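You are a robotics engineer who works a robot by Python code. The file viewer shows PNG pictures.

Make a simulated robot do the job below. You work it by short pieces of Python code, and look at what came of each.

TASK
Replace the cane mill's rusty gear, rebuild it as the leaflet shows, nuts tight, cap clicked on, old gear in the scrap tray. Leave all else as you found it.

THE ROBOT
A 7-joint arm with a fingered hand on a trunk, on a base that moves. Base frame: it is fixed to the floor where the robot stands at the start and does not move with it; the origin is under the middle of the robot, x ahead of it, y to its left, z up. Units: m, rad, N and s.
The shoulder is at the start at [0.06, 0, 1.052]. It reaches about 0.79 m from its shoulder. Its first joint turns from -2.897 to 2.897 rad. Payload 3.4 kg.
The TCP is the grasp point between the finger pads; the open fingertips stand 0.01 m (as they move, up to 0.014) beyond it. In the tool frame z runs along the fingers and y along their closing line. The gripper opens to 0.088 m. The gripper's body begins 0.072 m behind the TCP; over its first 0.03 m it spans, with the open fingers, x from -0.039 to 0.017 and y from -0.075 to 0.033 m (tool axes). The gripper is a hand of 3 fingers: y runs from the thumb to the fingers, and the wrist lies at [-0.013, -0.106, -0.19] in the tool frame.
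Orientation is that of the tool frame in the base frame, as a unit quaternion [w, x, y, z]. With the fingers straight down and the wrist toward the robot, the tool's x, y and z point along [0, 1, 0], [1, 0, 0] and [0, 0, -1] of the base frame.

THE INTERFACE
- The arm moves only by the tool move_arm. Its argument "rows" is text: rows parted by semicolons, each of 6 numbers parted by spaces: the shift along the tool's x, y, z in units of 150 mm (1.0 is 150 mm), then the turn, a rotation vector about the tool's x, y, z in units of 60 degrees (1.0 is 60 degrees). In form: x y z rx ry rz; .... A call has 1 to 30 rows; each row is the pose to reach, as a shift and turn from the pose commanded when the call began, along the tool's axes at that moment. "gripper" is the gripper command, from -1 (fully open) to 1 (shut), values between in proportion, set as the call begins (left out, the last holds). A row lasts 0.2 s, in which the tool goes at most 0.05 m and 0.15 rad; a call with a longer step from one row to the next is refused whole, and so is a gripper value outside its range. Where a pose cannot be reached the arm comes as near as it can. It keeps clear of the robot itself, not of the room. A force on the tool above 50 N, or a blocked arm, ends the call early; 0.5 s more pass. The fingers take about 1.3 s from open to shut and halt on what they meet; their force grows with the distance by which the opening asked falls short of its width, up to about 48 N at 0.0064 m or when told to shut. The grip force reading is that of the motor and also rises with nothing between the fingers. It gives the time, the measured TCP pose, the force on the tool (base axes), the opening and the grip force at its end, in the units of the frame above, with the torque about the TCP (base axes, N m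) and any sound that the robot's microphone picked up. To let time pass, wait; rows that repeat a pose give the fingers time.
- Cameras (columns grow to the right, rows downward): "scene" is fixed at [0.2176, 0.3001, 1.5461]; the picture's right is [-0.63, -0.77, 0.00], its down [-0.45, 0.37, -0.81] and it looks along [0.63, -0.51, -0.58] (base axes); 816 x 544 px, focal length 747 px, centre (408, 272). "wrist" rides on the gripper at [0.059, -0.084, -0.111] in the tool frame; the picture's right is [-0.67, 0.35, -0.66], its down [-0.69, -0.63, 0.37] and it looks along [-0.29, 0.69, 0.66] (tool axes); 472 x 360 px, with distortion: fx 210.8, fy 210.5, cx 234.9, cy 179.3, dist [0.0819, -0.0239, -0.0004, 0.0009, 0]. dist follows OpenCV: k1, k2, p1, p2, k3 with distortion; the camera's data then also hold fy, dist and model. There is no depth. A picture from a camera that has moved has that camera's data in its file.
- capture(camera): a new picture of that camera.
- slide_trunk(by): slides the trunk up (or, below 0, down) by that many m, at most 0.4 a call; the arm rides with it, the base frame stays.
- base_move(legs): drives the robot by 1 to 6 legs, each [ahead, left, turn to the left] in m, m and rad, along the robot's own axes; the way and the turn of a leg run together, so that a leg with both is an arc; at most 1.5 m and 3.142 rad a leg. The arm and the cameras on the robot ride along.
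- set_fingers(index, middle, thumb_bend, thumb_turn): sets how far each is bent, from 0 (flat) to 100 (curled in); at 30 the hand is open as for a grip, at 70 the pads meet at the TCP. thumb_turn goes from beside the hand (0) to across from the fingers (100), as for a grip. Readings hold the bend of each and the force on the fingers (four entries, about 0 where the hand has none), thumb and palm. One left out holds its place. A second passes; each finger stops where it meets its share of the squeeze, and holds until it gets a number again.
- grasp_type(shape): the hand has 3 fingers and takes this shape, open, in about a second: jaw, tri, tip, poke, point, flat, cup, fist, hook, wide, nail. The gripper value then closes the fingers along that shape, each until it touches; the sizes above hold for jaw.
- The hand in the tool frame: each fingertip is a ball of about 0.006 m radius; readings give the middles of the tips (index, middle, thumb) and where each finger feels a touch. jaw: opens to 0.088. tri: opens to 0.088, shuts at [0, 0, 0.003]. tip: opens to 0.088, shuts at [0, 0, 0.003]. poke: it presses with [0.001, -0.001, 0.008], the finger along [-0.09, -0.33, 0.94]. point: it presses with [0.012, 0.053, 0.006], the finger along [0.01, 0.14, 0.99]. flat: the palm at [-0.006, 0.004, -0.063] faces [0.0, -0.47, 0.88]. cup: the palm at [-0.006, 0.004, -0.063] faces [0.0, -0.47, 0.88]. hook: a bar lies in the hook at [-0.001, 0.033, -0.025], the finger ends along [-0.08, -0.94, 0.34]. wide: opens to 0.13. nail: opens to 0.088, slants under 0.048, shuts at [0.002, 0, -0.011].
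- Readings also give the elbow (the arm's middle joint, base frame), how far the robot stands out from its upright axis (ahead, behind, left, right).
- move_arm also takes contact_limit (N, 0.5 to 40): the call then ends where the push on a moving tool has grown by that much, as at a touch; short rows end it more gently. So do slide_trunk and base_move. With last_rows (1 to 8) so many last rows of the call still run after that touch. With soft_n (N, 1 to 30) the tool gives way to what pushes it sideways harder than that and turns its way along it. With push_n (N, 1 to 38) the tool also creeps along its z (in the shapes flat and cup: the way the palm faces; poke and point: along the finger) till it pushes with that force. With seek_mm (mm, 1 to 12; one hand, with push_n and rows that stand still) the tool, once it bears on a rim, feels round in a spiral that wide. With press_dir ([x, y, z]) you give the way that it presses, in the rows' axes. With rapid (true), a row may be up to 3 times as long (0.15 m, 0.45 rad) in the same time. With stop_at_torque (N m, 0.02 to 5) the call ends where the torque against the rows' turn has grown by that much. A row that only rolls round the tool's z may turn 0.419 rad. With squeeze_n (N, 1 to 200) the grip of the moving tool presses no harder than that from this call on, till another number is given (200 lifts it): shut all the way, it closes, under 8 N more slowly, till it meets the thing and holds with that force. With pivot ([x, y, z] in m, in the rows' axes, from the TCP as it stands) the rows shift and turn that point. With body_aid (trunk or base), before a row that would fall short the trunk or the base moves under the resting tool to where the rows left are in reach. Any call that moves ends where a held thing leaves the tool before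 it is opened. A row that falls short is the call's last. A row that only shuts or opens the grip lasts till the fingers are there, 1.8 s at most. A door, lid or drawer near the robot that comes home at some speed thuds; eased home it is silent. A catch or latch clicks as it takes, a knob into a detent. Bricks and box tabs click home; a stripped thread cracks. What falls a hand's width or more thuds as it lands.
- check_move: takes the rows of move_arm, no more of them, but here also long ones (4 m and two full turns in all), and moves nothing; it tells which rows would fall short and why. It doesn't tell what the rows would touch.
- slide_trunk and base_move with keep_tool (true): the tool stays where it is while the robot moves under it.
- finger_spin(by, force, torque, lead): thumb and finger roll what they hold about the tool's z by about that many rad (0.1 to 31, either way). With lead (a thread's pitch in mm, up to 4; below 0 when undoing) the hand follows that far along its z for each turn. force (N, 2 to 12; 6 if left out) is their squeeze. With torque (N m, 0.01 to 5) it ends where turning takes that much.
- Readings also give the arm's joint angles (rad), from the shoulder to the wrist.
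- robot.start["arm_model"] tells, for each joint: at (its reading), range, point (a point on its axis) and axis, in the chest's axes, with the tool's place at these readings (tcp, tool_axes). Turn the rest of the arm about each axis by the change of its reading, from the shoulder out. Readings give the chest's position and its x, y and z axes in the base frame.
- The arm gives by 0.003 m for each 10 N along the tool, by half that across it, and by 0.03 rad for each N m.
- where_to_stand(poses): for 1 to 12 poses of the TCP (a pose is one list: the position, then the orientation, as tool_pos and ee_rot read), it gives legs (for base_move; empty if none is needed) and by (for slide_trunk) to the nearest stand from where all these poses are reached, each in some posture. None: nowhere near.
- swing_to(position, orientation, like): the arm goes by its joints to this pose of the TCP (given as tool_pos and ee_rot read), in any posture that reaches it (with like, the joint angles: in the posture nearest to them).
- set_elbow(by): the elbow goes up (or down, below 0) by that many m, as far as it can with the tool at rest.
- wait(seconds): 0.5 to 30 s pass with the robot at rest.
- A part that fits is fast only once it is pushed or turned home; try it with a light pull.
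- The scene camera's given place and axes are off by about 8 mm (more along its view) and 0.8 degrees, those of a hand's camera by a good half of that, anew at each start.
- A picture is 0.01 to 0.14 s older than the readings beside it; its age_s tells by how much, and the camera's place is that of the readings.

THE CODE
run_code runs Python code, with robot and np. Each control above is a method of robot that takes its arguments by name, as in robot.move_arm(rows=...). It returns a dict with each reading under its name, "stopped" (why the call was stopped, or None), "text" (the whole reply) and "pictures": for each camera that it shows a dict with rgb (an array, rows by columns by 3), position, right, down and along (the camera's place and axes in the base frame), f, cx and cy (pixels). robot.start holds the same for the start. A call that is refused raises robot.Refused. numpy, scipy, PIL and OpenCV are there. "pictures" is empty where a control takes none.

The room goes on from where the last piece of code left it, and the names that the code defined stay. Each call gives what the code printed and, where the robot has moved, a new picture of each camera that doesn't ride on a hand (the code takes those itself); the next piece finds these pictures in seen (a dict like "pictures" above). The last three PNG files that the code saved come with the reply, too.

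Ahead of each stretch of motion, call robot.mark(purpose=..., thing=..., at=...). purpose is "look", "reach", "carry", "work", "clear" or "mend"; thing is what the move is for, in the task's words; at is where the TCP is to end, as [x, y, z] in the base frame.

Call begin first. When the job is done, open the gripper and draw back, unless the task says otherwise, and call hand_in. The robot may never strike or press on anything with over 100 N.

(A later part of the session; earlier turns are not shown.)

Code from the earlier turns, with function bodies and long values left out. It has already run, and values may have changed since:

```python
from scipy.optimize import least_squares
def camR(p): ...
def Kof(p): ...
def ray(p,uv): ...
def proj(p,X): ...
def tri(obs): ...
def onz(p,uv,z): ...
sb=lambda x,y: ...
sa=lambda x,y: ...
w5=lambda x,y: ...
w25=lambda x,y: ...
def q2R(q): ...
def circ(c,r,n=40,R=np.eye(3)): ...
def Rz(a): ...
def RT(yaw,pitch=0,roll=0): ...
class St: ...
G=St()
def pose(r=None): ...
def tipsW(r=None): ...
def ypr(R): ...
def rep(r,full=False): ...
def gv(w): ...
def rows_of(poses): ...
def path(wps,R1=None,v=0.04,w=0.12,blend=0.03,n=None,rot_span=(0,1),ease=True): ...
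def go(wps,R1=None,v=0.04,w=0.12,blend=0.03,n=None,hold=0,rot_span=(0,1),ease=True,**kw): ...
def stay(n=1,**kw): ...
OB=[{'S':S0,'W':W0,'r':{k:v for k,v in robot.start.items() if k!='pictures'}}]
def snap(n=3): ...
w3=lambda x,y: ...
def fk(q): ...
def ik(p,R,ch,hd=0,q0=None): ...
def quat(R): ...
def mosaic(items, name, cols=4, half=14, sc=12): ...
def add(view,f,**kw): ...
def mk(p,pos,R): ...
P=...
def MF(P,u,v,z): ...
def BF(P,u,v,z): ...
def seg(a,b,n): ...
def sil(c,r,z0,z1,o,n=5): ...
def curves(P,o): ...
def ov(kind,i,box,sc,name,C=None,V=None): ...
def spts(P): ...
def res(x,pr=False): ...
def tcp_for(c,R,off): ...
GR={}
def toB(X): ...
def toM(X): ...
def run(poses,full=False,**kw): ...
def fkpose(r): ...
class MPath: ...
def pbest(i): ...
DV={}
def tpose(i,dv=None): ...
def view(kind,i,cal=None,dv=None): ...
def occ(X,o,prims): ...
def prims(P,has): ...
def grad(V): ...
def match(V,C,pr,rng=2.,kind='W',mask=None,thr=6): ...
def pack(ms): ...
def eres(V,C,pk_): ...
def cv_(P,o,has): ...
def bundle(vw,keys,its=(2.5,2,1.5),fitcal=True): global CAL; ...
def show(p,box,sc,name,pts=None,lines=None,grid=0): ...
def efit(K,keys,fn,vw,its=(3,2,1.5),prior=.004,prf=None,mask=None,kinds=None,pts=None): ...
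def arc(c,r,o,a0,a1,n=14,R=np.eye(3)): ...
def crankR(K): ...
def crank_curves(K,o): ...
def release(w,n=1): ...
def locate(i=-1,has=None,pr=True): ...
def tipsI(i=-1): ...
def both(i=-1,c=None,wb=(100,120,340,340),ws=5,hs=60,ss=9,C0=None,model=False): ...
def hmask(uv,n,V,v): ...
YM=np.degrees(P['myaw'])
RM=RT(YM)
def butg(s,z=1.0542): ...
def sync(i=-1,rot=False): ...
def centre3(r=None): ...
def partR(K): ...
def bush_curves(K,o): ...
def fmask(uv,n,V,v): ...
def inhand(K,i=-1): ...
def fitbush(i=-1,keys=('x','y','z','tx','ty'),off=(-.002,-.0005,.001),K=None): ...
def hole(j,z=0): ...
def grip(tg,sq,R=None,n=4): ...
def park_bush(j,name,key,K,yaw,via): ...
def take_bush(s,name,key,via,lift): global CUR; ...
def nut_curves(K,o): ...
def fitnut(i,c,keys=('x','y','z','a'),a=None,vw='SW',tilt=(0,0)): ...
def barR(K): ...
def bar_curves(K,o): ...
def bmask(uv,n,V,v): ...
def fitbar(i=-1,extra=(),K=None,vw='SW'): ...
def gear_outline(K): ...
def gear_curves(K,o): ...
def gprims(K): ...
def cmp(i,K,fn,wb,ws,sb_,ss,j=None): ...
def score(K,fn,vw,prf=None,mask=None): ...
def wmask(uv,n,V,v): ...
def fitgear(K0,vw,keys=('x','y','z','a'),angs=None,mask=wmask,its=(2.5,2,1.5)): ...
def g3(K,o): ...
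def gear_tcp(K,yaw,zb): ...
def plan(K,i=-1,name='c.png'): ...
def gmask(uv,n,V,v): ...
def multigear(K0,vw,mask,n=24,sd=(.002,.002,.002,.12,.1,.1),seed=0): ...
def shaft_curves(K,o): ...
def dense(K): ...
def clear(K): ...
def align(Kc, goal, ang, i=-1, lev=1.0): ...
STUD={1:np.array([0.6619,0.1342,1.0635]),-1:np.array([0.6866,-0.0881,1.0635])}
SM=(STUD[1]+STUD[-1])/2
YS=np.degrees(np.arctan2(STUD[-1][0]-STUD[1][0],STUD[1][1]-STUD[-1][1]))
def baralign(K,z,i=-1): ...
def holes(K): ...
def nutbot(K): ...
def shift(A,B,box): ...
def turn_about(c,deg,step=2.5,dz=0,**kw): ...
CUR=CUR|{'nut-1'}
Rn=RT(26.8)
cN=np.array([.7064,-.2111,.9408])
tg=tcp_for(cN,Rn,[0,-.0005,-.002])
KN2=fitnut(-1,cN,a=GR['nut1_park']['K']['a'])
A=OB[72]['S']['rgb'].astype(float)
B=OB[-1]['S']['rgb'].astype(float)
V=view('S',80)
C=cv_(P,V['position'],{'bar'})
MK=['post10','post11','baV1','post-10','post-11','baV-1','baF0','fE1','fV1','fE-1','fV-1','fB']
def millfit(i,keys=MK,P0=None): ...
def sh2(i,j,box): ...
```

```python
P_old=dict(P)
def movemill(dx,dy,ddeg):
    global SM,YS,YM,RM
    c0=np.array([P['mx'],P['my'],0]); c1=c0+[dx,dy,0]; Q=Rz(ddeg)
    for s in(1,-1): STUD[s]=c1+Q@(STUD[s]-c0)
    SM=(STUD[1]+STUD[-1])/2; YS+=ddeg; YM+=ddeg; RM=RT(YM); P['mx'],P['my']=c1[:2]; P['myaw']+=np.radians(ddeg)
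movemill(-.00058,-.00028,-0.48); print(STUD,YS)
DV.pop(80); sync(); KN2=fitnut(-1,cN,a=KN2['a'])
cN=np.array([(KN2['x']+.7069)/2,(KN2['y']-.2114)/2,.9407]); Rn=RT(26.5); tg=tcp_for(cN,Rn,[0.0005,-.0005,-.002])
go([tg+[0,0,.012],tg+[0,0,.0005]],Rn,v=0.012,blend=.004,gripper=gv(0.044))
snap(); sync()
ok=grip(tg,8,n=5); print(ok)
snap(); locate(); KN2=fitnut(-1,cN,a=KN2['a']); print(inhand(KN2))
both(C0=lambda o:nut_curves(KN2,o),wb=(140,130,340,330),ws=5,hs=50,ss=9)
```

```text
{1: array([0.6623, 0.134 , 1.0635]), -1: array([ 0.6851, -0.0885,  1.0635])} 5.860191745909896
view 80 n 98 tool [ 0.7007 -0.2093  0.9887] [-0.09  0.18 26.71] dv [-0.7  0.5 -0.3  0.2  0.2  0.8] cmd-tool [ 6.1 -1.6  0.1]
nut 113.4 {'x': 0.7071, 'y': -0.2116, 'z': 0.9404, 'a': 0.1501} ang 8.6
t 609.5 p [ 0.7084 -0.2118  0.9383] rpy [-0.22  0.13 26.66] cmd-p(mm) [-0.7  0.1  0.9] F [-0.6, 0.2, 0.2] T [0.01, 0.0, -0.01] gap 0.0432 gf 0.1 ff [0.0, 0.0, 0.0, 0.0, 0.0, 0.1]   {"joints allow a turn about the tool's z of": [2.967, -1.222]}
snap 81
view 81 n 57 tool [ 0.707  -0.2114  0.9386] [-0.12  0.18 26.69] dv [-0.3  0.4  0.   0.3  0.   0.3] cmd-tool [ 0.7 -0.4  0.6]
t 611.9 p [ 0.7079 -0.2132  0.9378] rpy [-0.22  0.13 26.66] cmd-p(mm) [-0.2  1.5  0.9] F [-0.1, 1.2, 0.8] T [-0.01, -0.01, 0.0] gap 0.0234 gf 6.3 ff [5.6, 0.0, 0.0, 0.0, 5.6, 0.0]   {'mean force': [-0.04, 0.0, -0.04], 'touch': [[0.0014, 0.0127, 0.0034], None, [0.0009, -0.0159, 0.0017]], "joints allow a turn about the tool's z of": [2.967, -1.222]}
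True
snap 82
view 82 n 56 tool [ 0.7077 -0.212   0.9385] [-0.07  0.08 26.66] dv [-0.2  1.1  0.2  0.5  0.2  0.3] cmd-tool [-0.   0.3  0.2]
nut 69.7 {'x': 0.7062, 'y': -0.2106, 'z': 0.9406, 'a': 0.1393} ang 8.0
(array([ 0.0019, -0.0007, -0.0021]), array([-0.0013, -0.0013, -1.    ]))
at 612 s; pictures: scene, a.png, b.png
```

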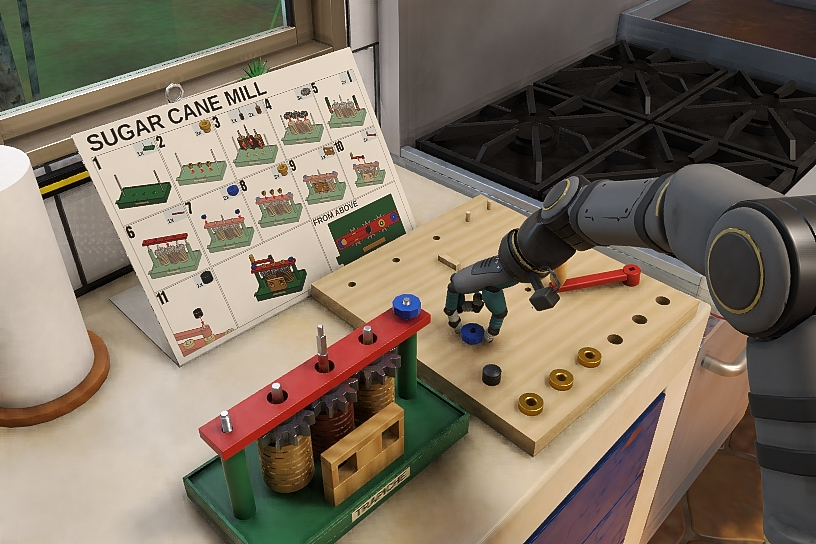

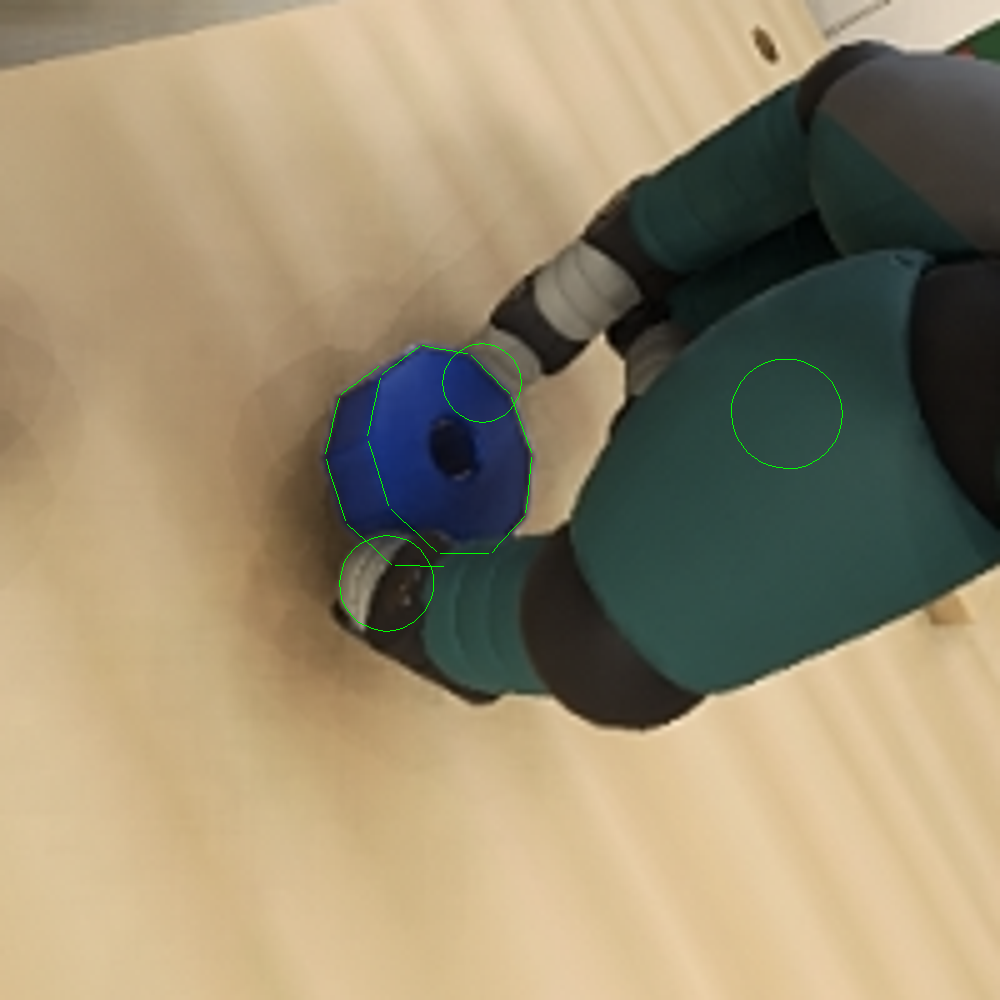

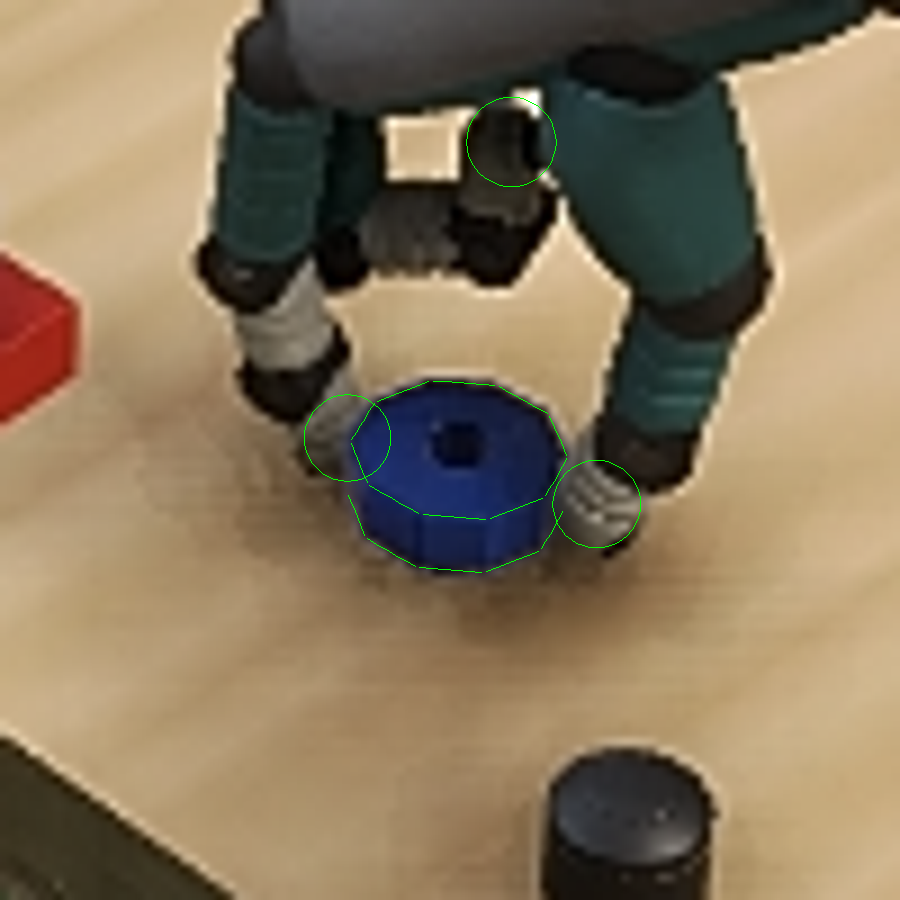

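```python
Rn=RT(55); off=np.array([.0019,-.0004,-.0018]); tg=tcp_for(np.r_[STUD[1][:2],1.0845],Rn,off)
robot.mark(purpose='carry',thing='nut',at=[tg[0],tg[1],1.063])
go([np.r_[G.cp[:2],1.13],np.r_[tg[:2],1.13],tg],Rn,v=0.04,w=0.14,blend=[0.08,0.04],rot_span=(.1,.9))
snap(); p,R=locate(); c=p+R@off; KN2=fitnut(-1,c,a=KN2['a']+np.radians(28.4)); print(inhand(KN2))
print((nutbot(KN2)-STUD[1])*1000)
both(C0=lambda o:{**nut_curves(KN2,o),'st':circ(STUD[1],.004),'st0':circ(STUD[1]-[0,0,.0195],.004)},wb=(140,130,340,330),ws=5,hs=50,ss=9)
```

```text
t 616.4 p [0.6653 0.1333 1.084 ] rpy [ 0.22  0.07 55.09] cmd-p(mm) [-1.3 -0.  -1.3] F [0.2, -0.5, -0.3] T [0.0, -0.02, 0.0] gap 0.0238 gf 7.9 ff [6.7, 0.0, 0.1, 0.0, 6.7, 0.0]   {'touch': [[0.0003, 0.0126, 0.0031], None, [0.0029, -0.0162, 0.0025]], "joints allow a turn about the tool's z of": [2.443, -1.222]}
snap 83
view 83 n 94 tool [0.6651 0.132  1.0833] [ 0.23  0.07 55.12] dv [-0.2 -1.3 -0.2 -0.7  0.   0.2] cmd-tool [-1.   1.2 -0.6]
nut 63.0 {'x': 0.6619, 'y': 0.1328, 'z': 1.0867, 'a': 0.6545} ang 1.5
(array([ 0.0031, -0.0012, -0.0034]), array([ 0.004 , -0.0013, -1.    ]))
[-0.3478 -1.2224  7.204 ]
at 616 s; pictures: scene, a.png, b.png
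```

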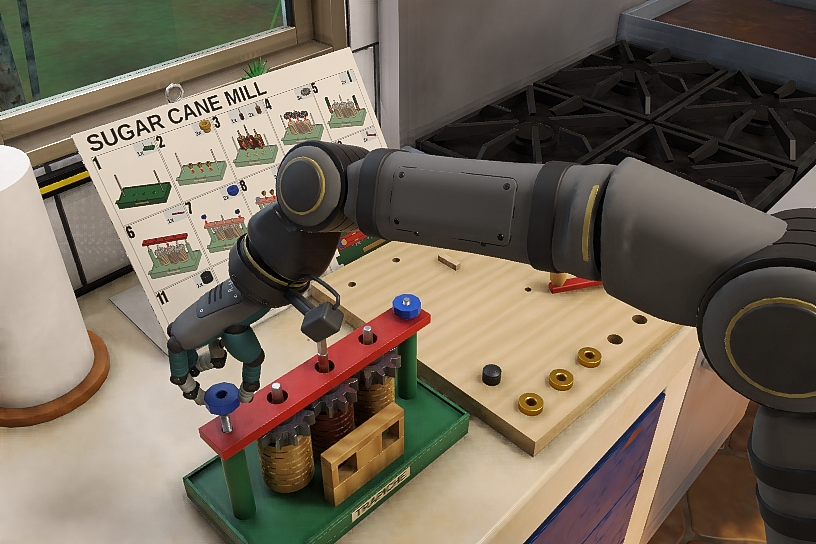

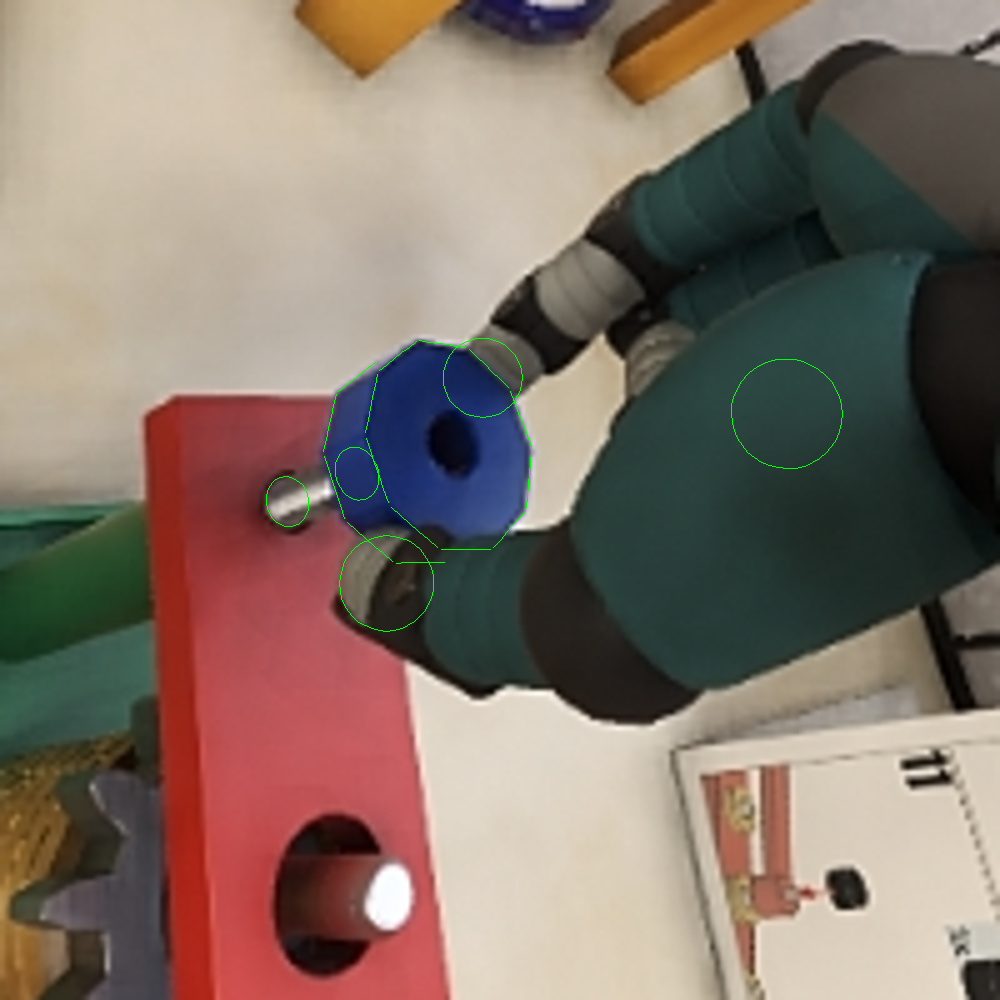

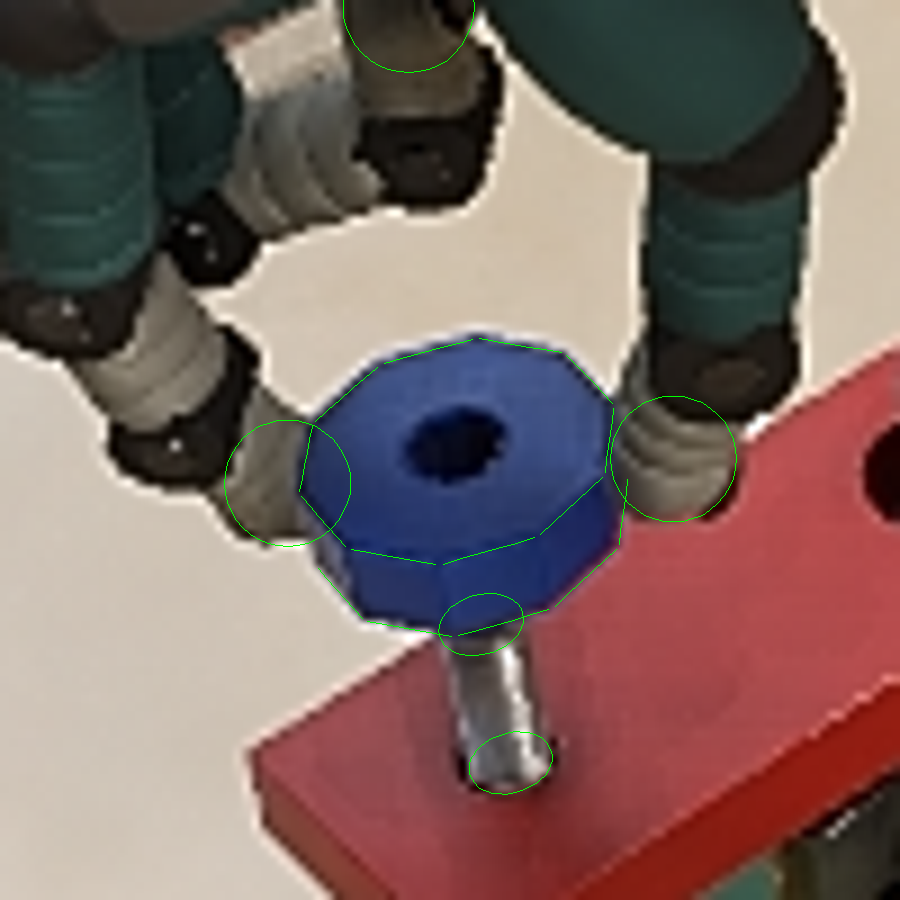

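```python
a=G.cp+[.0005,.0012,-.003]; b=np.r_[a[:2],1.0595]
go([a,b],v=0.003,blend=.0005,ease=False,contact_limit=2)
snap(); p,R=locate(); c=p+R@np.array([.0027,-.001,-.003]); KN2=fitnut(-1,c,a=KN2['a']); print(inhand(KN2))
both(C0=lambda o:{**nut_curves(KN2,o),'st':circ(STUD[1],.004)},wb=(140,130,340,330),ws=5,hs=50,ss=9)
```

```text
t 618.3 p [0.667  0.1334 1.0611] rpy [ 0.22  0.07 55.09] cmd-p(mm) [-2.5  1.1 -1.6] F [0.5, 0.0, 1.4] T [-0.01, 0.01, -0.01] gap 0.0236 gf 7.9 ff [7.1, 0.1, 0.0, 0.1, 6.6, 0.1]   {'touch': [[0.001, 0.0129, 0.0035], None, [0.002, -0.0153, 0.0025]], "joints allow a turn about the tool's z of": [2.443, -1.222]}
snap 84
view 84 n 78 tool [0.6655 0.1328 1.0613] [ 0.17  0.02 55.08] dv [-0.9 -0.4 -0.4 -0.4 -0.3 -0. ] cmd-tool [-1.   1.7 -1.8]
nut 58.4 {'x': 0.6625, 'y': 0.1339, 'z': 1.0645, 'a': 0.6552} ang 1.5
(array([ 0.0031, -0.0008, -0.0032]), array([ 0.003 , -0.0003, -1.    ]))
at 618 s; pictures: scene, a.png, b.png
```

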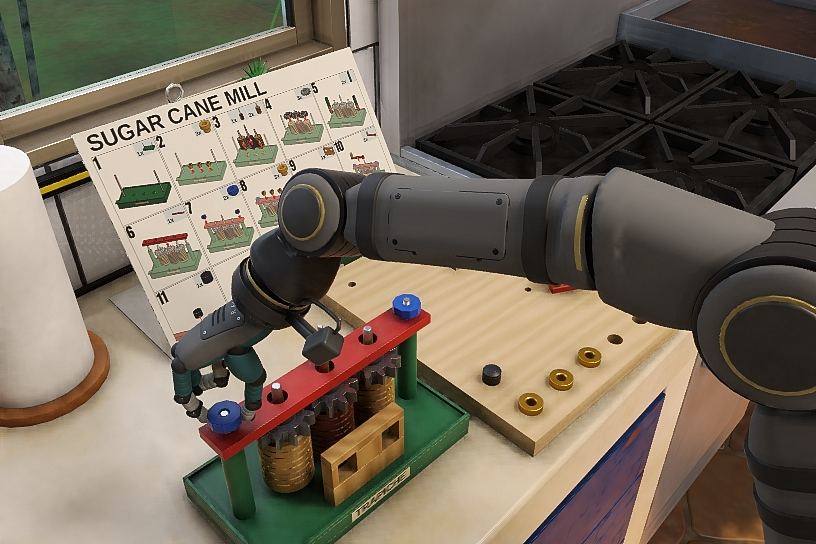

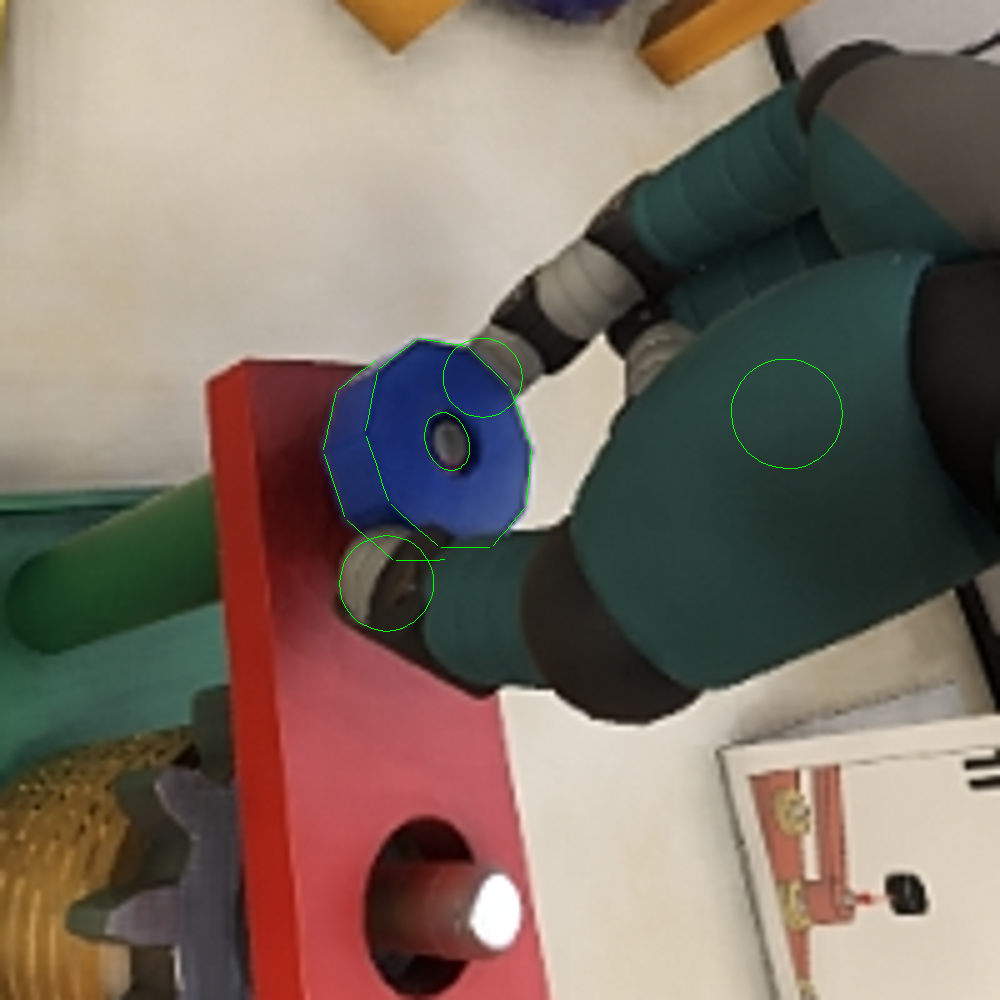

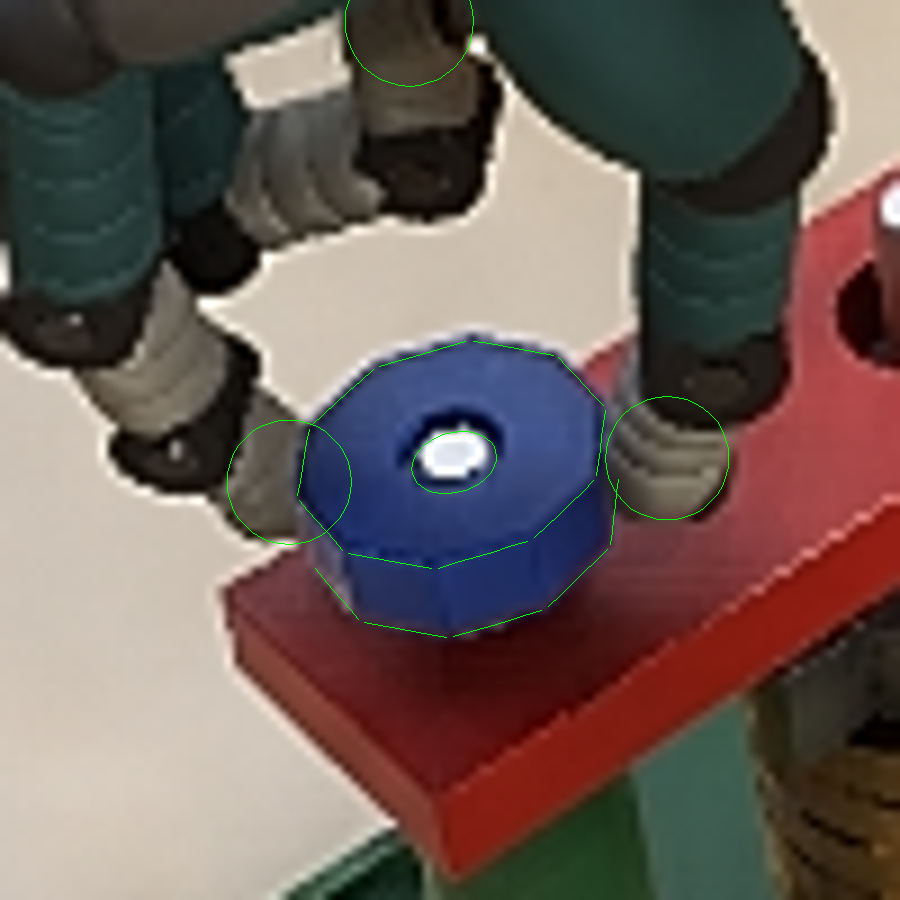

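```python
robot.mark(purpose='work',thing='nut',at=[STUD[1][0],STUD[1][1],1.0572])
run([(G.cp+G.cR[:,0]*.0012+[0,0,.0005],G.cR)])
r=robot.finger_spin(by=31,force=8,lead=1.25,torque=0.12); rep(r)
G.cp,G.cR=pose(r); snap(); p,R=sync(); G.cR=R
KN2=fitnut(-1,np.r_[STUD[1][:2],1.0605]); print(inhand(KN2))
both(C0=lambda o:{**nut_curves(KN2,o),'st':circ(STUD[1],.004)},wb=(140,130,340,330),ws=5,hs=50,ss=9)
```

```text
t 618.8 p [0.6666 0.1338 1.0612] rpy [ 0.22  0.07 55.09] cmd-p(mm) [-3.   1.4 -1.2] F [2.3, -1.9, 1.1] T [-0.01, 0.01, -0.02] gap 0.0236 gf 8.2 ff [7.5, 0.1, 0.1, 0.0, 7.8, 0.1]   {'touch': [[0.0005, 0.0128, 0.0028], None, [0.0013, -0.016, 0.0016]], "joints allow a turn about the tool's z of": [2.443, -1.222]}
t 678.1 p [0.6637 0.1331 1.0572] rpy [ 0.22  0.07 55.09] cmd-p(mm) [-0.1  2.1  2.8] F [0.0, 0.0, 0.1] T [-0.02, 0.0, 0.01] gap 0.031 gf 0.0 ff [0.0, 0.0, 0.1, 0.1, 0.0, 0.0]   {'fingers rolled': 20.263, 'strokes': 30}
snap 85
view 85 n 73 tool [0.6636 0.1337 1.0575] [ 0.22  0.15 55.14] dv [ 0.6 -0.3  0.3 -0.3 -0.   0.1] cmd-tool [ 0.1 -0.6 -0.3]
nut 62.9 {'x': 0.6622, 'y': 0.1338, 'z': 1.0597, 'a': 0.3709} ang 21.3
(array([ 0.0011, -0.0007, -0.0022]), array([ 0.0039, -0.0025, -1.    ]))
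at 678 s; pictures: scene, a.png, b.png
```

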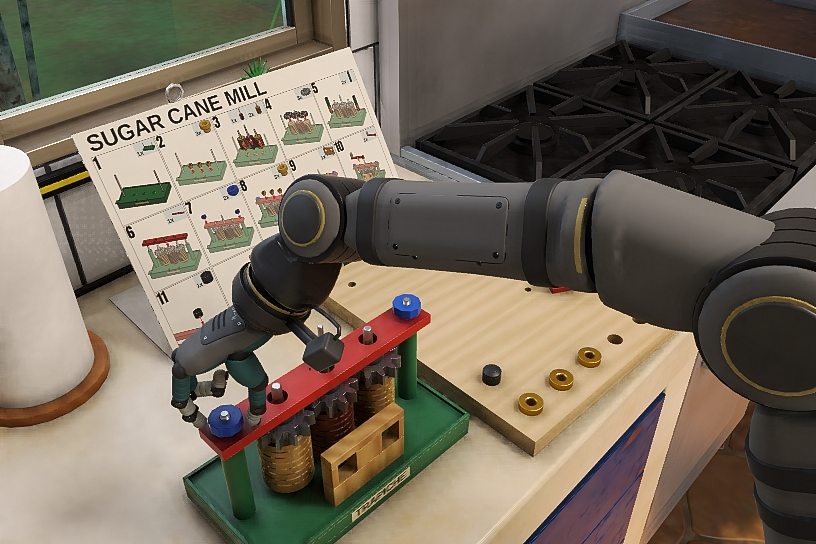

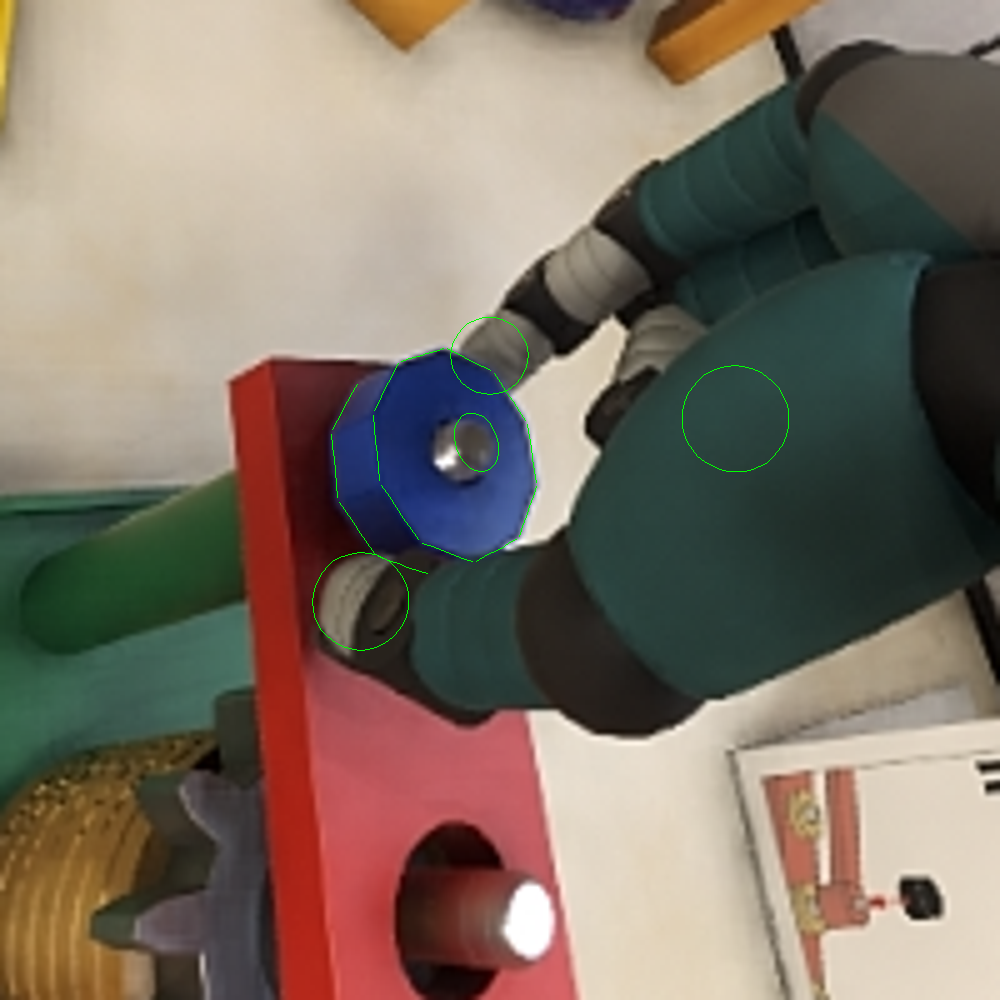

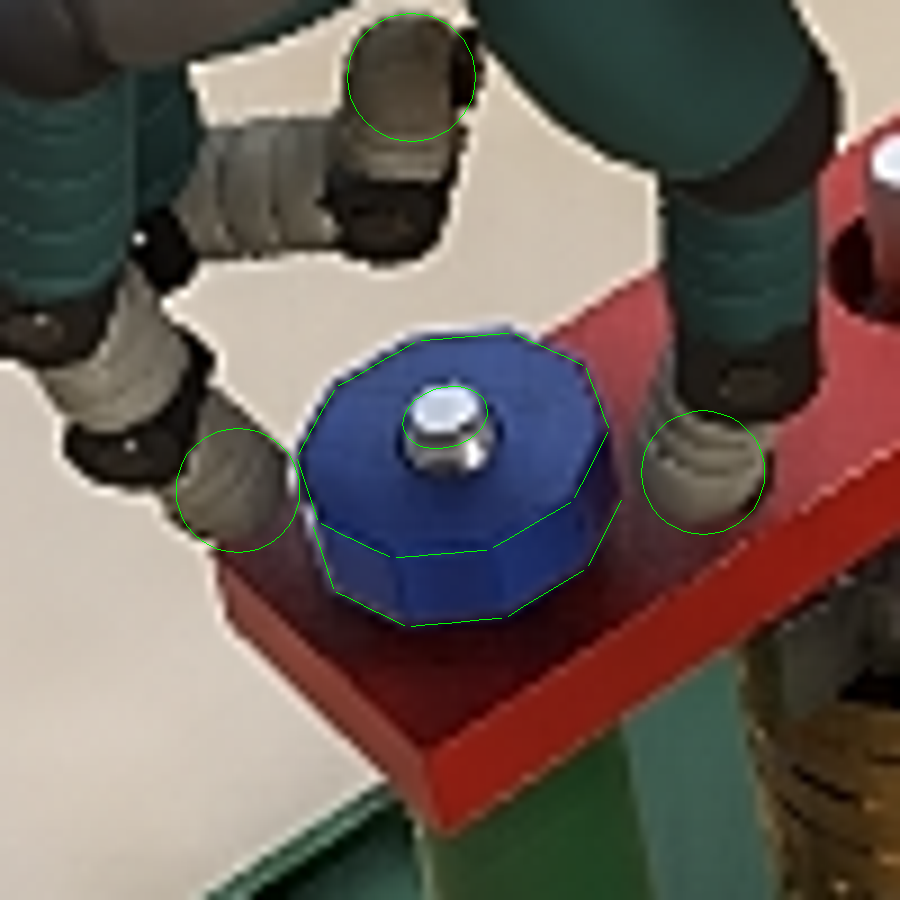

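```python
Rn=RT(39.3); cN=np.array([.6622,.1339,1.060]); tg=tcp_for(cN,Rn,[-.0005,-.0008,-.003])
robot.mark(purpose='reach',thing='nut',at=list(tg))
go([G.cp+[0,0,.012],tg+[0,0,.024]],Rn,v=0.012,blend=.006,rot_span=(.3,1),gripper=gv(0.046))
rep(robot.grasp_type(shape='jaw'))
snap(); sync()
go([tg+[0,0,.010],tg+[0,0,.001]],Rn,v=0.006,blend=.004,gripper=gv(0.046))
snap(); sync()
ok=grip(tg,22,n=5); print(ok)
snap(); locate(); K0=fitnut(-1,cN,a=KN2['a']); print(inhand(K0))
both(C0=lambda o:nut_curves(K0,o),wb=(140,130,340,330),ws=5,hs=50,ss=9)
```

```text
t 679.7 p [0.664  0.1358 1.0814] rpy [ 0.2  -0.41 39.23] cmd-p(mm) [-1.5 -1.  -0.4] F [0.0, 0.5, 0.2] T [-0.01, 0.02, -0.01] gap 0.0452 gf 0.0 ff [0.1, 0.0, 0.1, 0.0, 0.1, 0.1]   {"joints allow a turn about the tool's z of": [2.094, -1.396]}
t 680.6 p [0.6639 0.1358 1.0813] rpy [ 0.04 -0.36 39.33] cmd-p(mm) [-1.4 -1.  -0.3] F [-0.5, -0.2, -0.2] T [-0.01, -0.02, 0.01] gap 0.0799 gf 0.0 ff [0.0, 0.0, 0.0, 0.0, 0.1, 0.1]   
snap 86
view 86 n 75 tool [0.6631 0.1351 1.081 ] [ 0.1  -0.36 39.25] dv [-0.7  0.  -0.7  0.3 -0.3 -0.4] cmd-tool [-0.6 -0.3  0. ]
t 682.4 p [0.6629 0.1346 1.0588] rpy [ 0.04 -0.36 39.33] cmd-p(mm) [-0.4  0.2 -0.8] F [0.0, 0.3, -0.3] T [-0.03, 0.01, -0.01] gap 0.0461 gf 0.1 ff [0.0, 0.0, 0.0, 0.0, 0.0, 0.0]   {"joints allow a turn about the tool's z of": [2.269, -1.571]}
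snap 87
view 87 n 67 tool [0.6625 0.1353 1.0584] [ 0.17 -0.39 39.28] dv [ 0.  -0.1 -0.7  0.3 -1.1 -0.2] cmd-tool [ 0.  -0.5 -0.4]
t 684.1 p [0.6621 0.1343 1.0566] rpy [ 0.04 -0.36 39.23] cmd-p(mm) [0.4 0.5 0.4] F [0.4, 1.5, 0.2] T [0.01, 0.02, 0.0] gap 0.019 gf 21.8 ff [14.3, 7.6, 0.0, 0.1, 19.3, 0.0]   {'mean force': [0.15, 0.79, 0.19], 'touch': [[0.0033, 0.0121, 0.0031], [-0.0077, 0.0105, 0.0035], [-0.0002, -0.0159, 0.0025]], "joints allow a turn about the tool's z of": [2.269, -1.571]}
True
snap 88
view 88 n 62 tool [0.6624 0.1352 1.0565] [ 0.12 -0.42 39.2 ] dv [ 0.4  0.2 -0.2 -0.  -0.8  0.1] cmd-tool [ 0.1 -0.4  0.5]
nut 51.2 {'x': 0.662, 'y': 0.1337, 'z': 1.0603, 'a': 0.3731} ang 21.4
(array([-0.0009, -0.0012, -0.0038]), array([ 0.0021,  0.0074, -1.    ]))
at 684 s; pictures: scene, a.png, b.png
```

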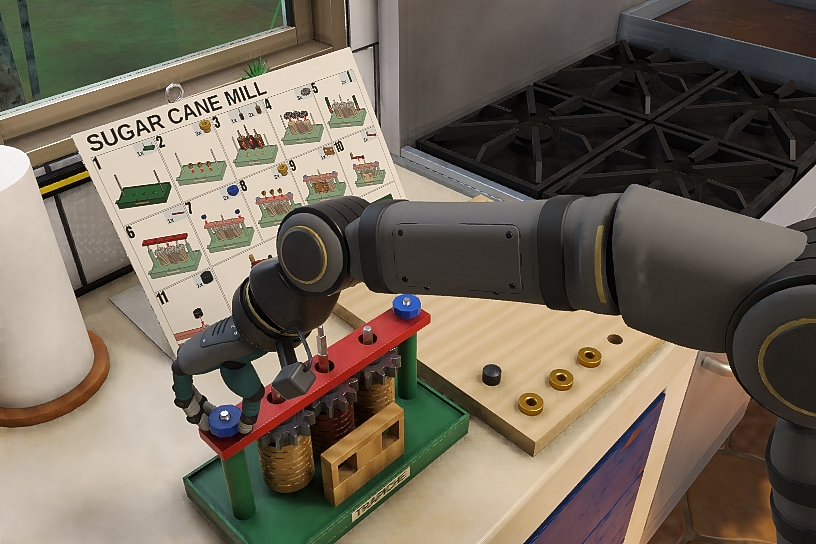

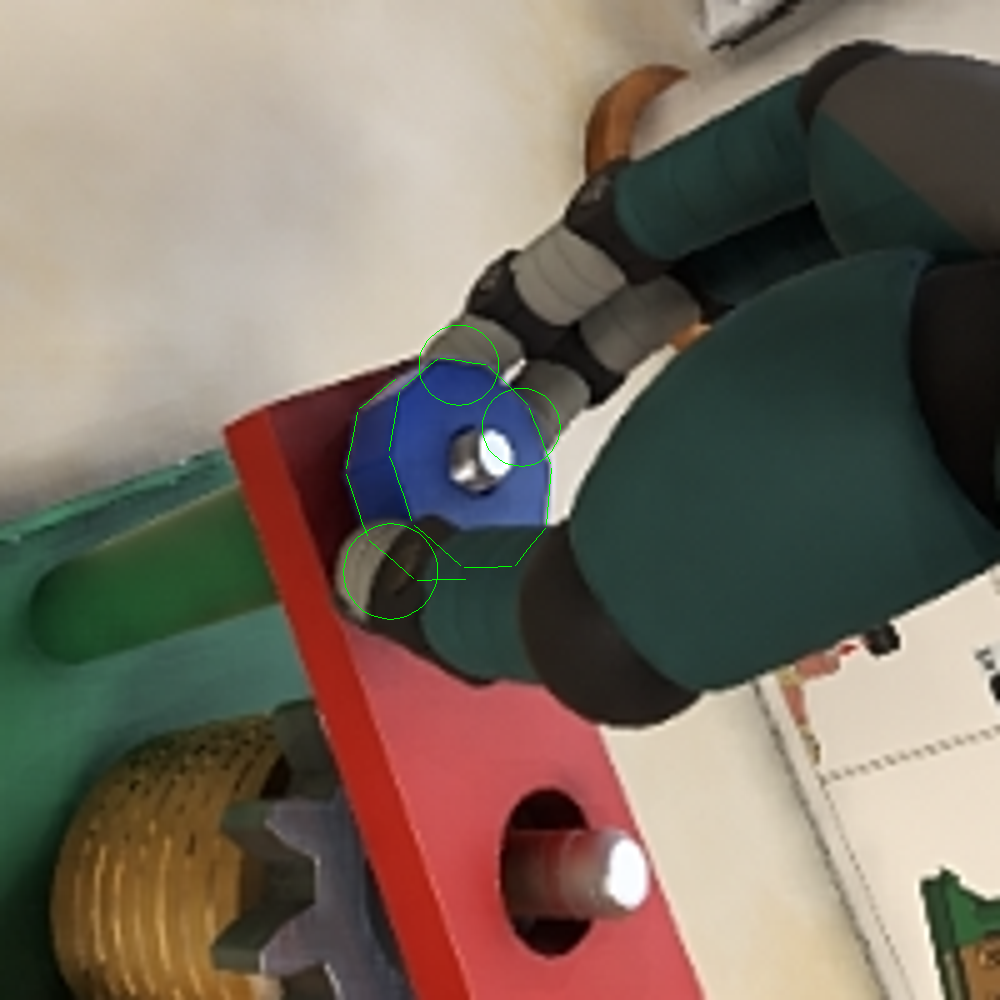

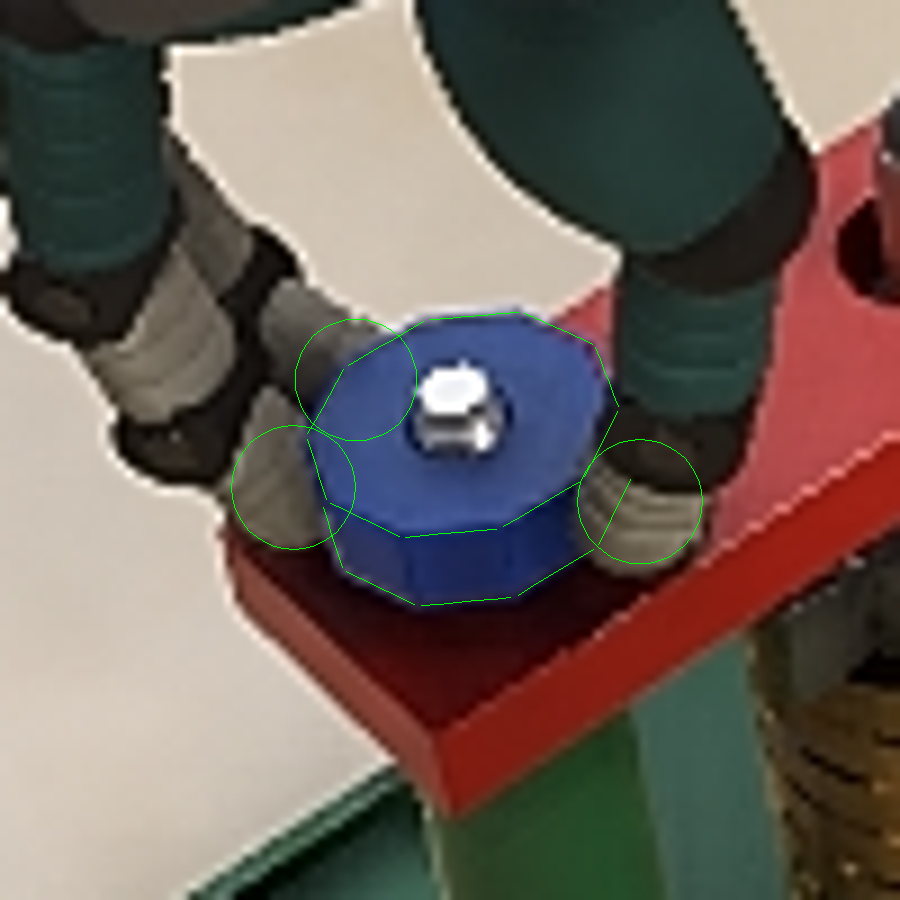

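```python
def turn2(c,deg,dx=0,step=2.5,**kw):
    n=int(np.ceil(abs(deg)/step)); ps=[]
    for k in range(1,n+1):
        Q=Rz(deg*k/n); d=G.cp-c+G.cR[:,0]*dx*min(1,2*k/n); ps.append((c+Q@d,Q@G.cR))
    return run(ps,**kw)
robot.mark(purpose='work',thing='nut',at=list(G.cp))
r=turn2(cN,-25,dx=-.001,stop_at_torque=0.28)
snap(); locate(); K1=fitnut(-1,cN); print(inhand(K1)); print(r['fingertips'])
both(C0=lambda o:nut_curves(K1,o),wb=(140,130,340,330),ws=5,hs=50,ss=9)
```

```text
t 686.6 p [0.6627 0.138  1.0568] rpy [ 0.32 -0.04 14.54] cmd-p(mm) [ 0.4 -4.4  0.2] F [-1.0, 5.7, -0.5] T [0.05, 0.0, 0.15] gap 0.019 gf 21.6 ff [15.5, 8.5, 0.0, 0.0, 20.0, 0.0]   {'touch': [[0.0042, 0.0118, 0.0033], [-0.0086, 0.0122, 0.0025], [-0.0019, -0.0161, 0.002]], "joints allow a turn about the tool's z of": [1.745, -2.094]}
snap 89
view 89 n 137 tool [0.6624 0.1373 1.057 ] [ 0.19 -0.08 14.51] dv [-0.5 -0.2 -0.2 -0.8 -1.5 -0.8] cmd-tool [ 0.7 -3.7 -0. ]
nut 34.9 {'x': 0.6611, 'y': 0.1354, 'z': 1.0613, 'a': 0.1363} ang 7.8
(array([-0.0016, -0.0018, -0.0042]), array([ 0.0034,  0.0015, -1.    ]))
[[0.0046, 0.015, 0.003], [-0.0089, 0.0162, 0.0029], [-0.0024, -0.0187, 0.0019]]
at 687 s; pictures: scene, a.png, b.png
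```

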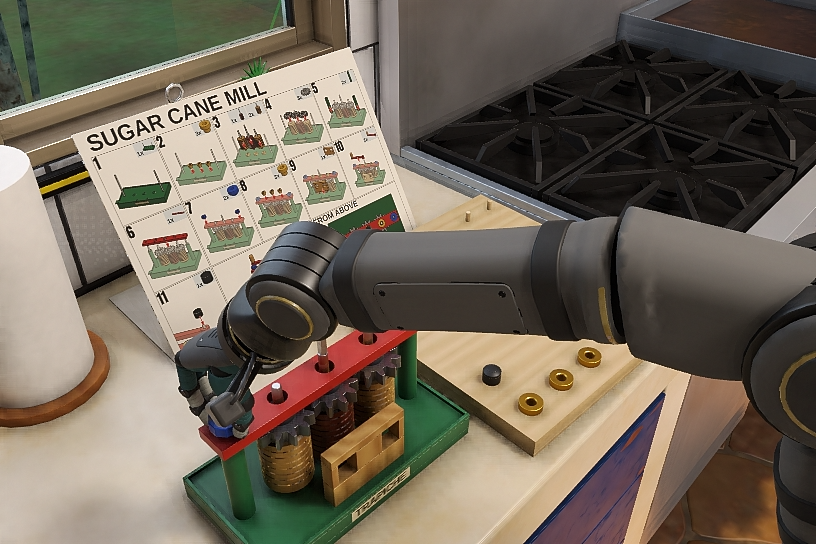

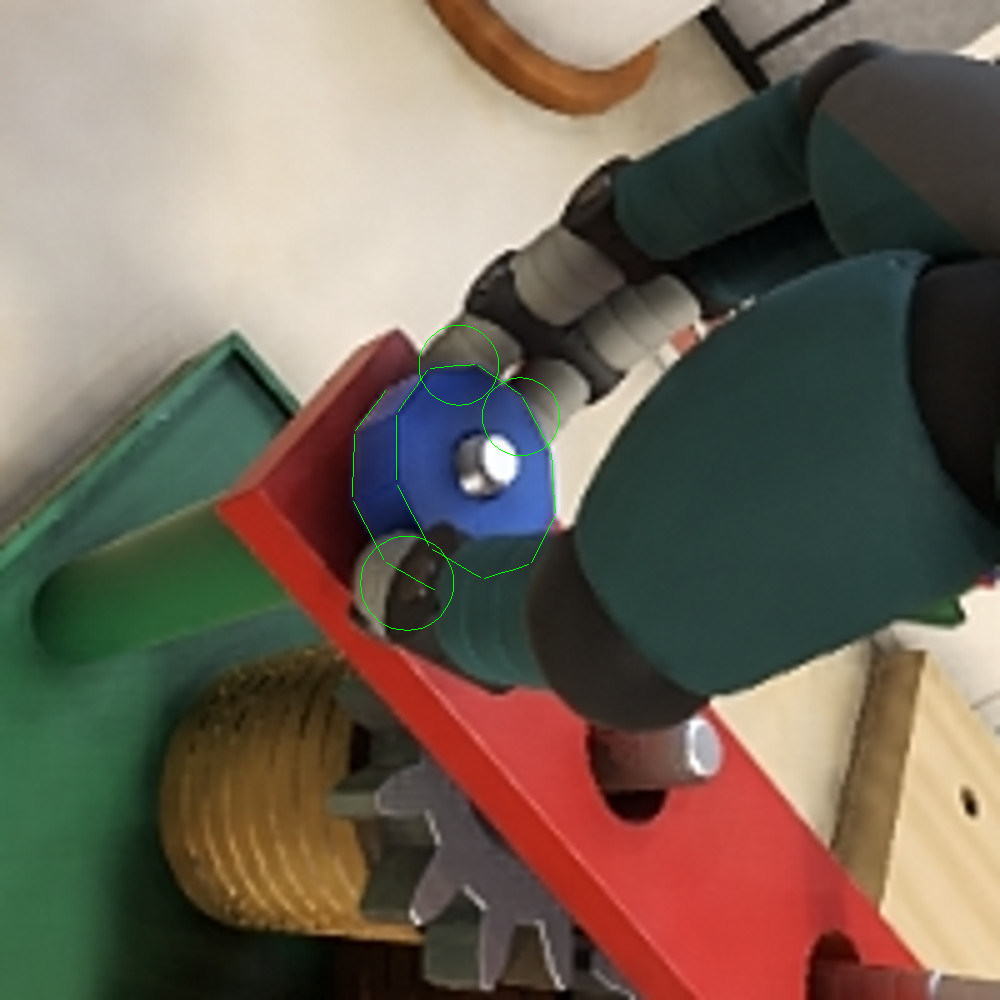

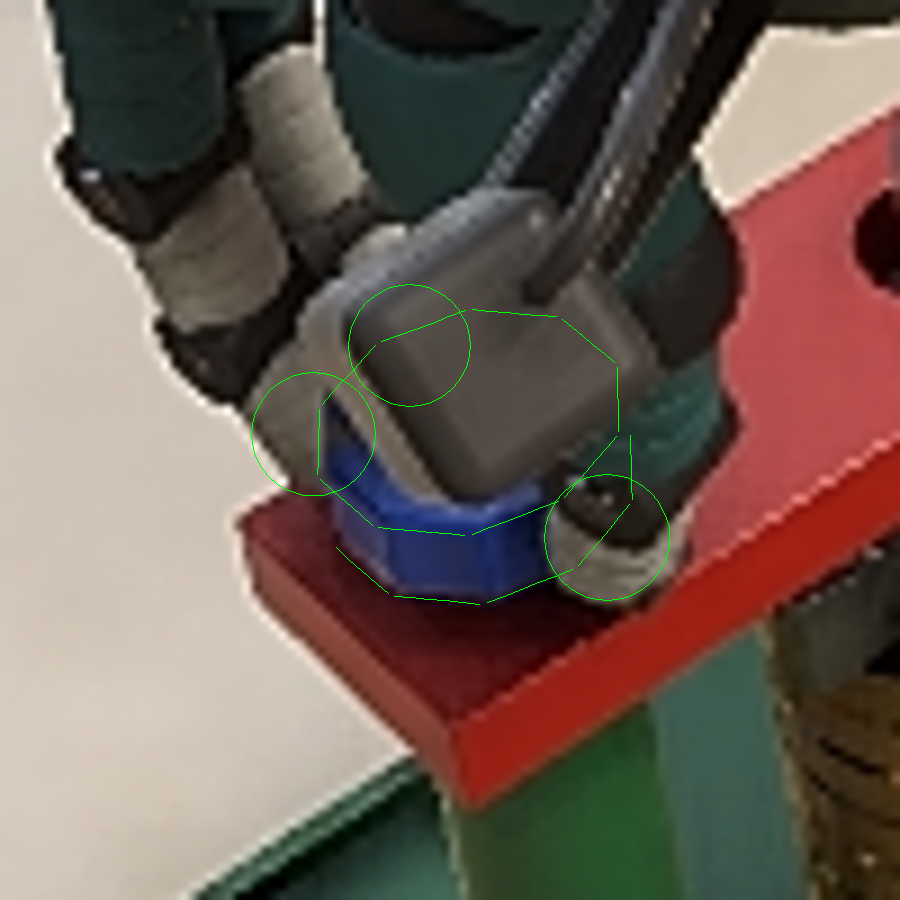

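```python
r=turn2(cN,-35,dx=0.0005,stop_at_torque=0.13,gripper=1,squeeze_n=26)
snap(); locate(); K1=fitnut(-1,cN); print(inhand(K1)); print(r['fingertips']); print(millfit(len(OB)-1))
both(C0=lambda o:nut_curves(K1,o),wb=(140,130,340,330),ws=5,hs=50,ss=9)
```

```text
t 690.8 p [0.663  0.1376 1.0563] rpy [  0.27  -0.22 -12.09] cmd-p(mm) [-0.  -3.9  0.7] F [3.4, 4.2, -0.5] T [0.01, -0.01, 0.29] gap 0.0174 gf 26.4 ff [26.5, 14.2, 0.0, 0.0, 26.2, 0.0] STOP stopped in row 12: the torque grew by the amount asked; the commanded pose is now the measured one {'touch': [[0.0017, 0.0122, 0.0028], [-0.0081, 0.0127, 0.004], [0.0012, -0.0155, 0.0016]], "joints allow a turn about the tool's z of": [1.396, -2.443], 'stopped in row 12': 'the torque grew by the amount asked; the commanded pose is now the measured one'}
snap 90
view 90 n 168 tool [0.6638 0.1371 1.0572] [  0.25  -0.33 -12.18] dv [-0.4 -0.6  0.1 -0.3 -0.6 -1.1] cmd-tool [-0.8 -3.4 -0.2]
nut 31.1 {'x': 0.6632, 'y': 0.1336, 'z': 1.0592, 'a': -0.147} ang 27.6
(array([-0.0035,  0.0002, -0.002 ]), array([ 0.0044,  0.0057, -1.    ]))
[[0.0033, 0.0142, 0.0025], [-0.0105, 0.0166, 0.0035], [0.0008, -0.0189, 0.0022]]
(array([0.6742, 0.0226, 0.1016]), 111)
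at 691 s; pictures: scene, a.png, b.png
```

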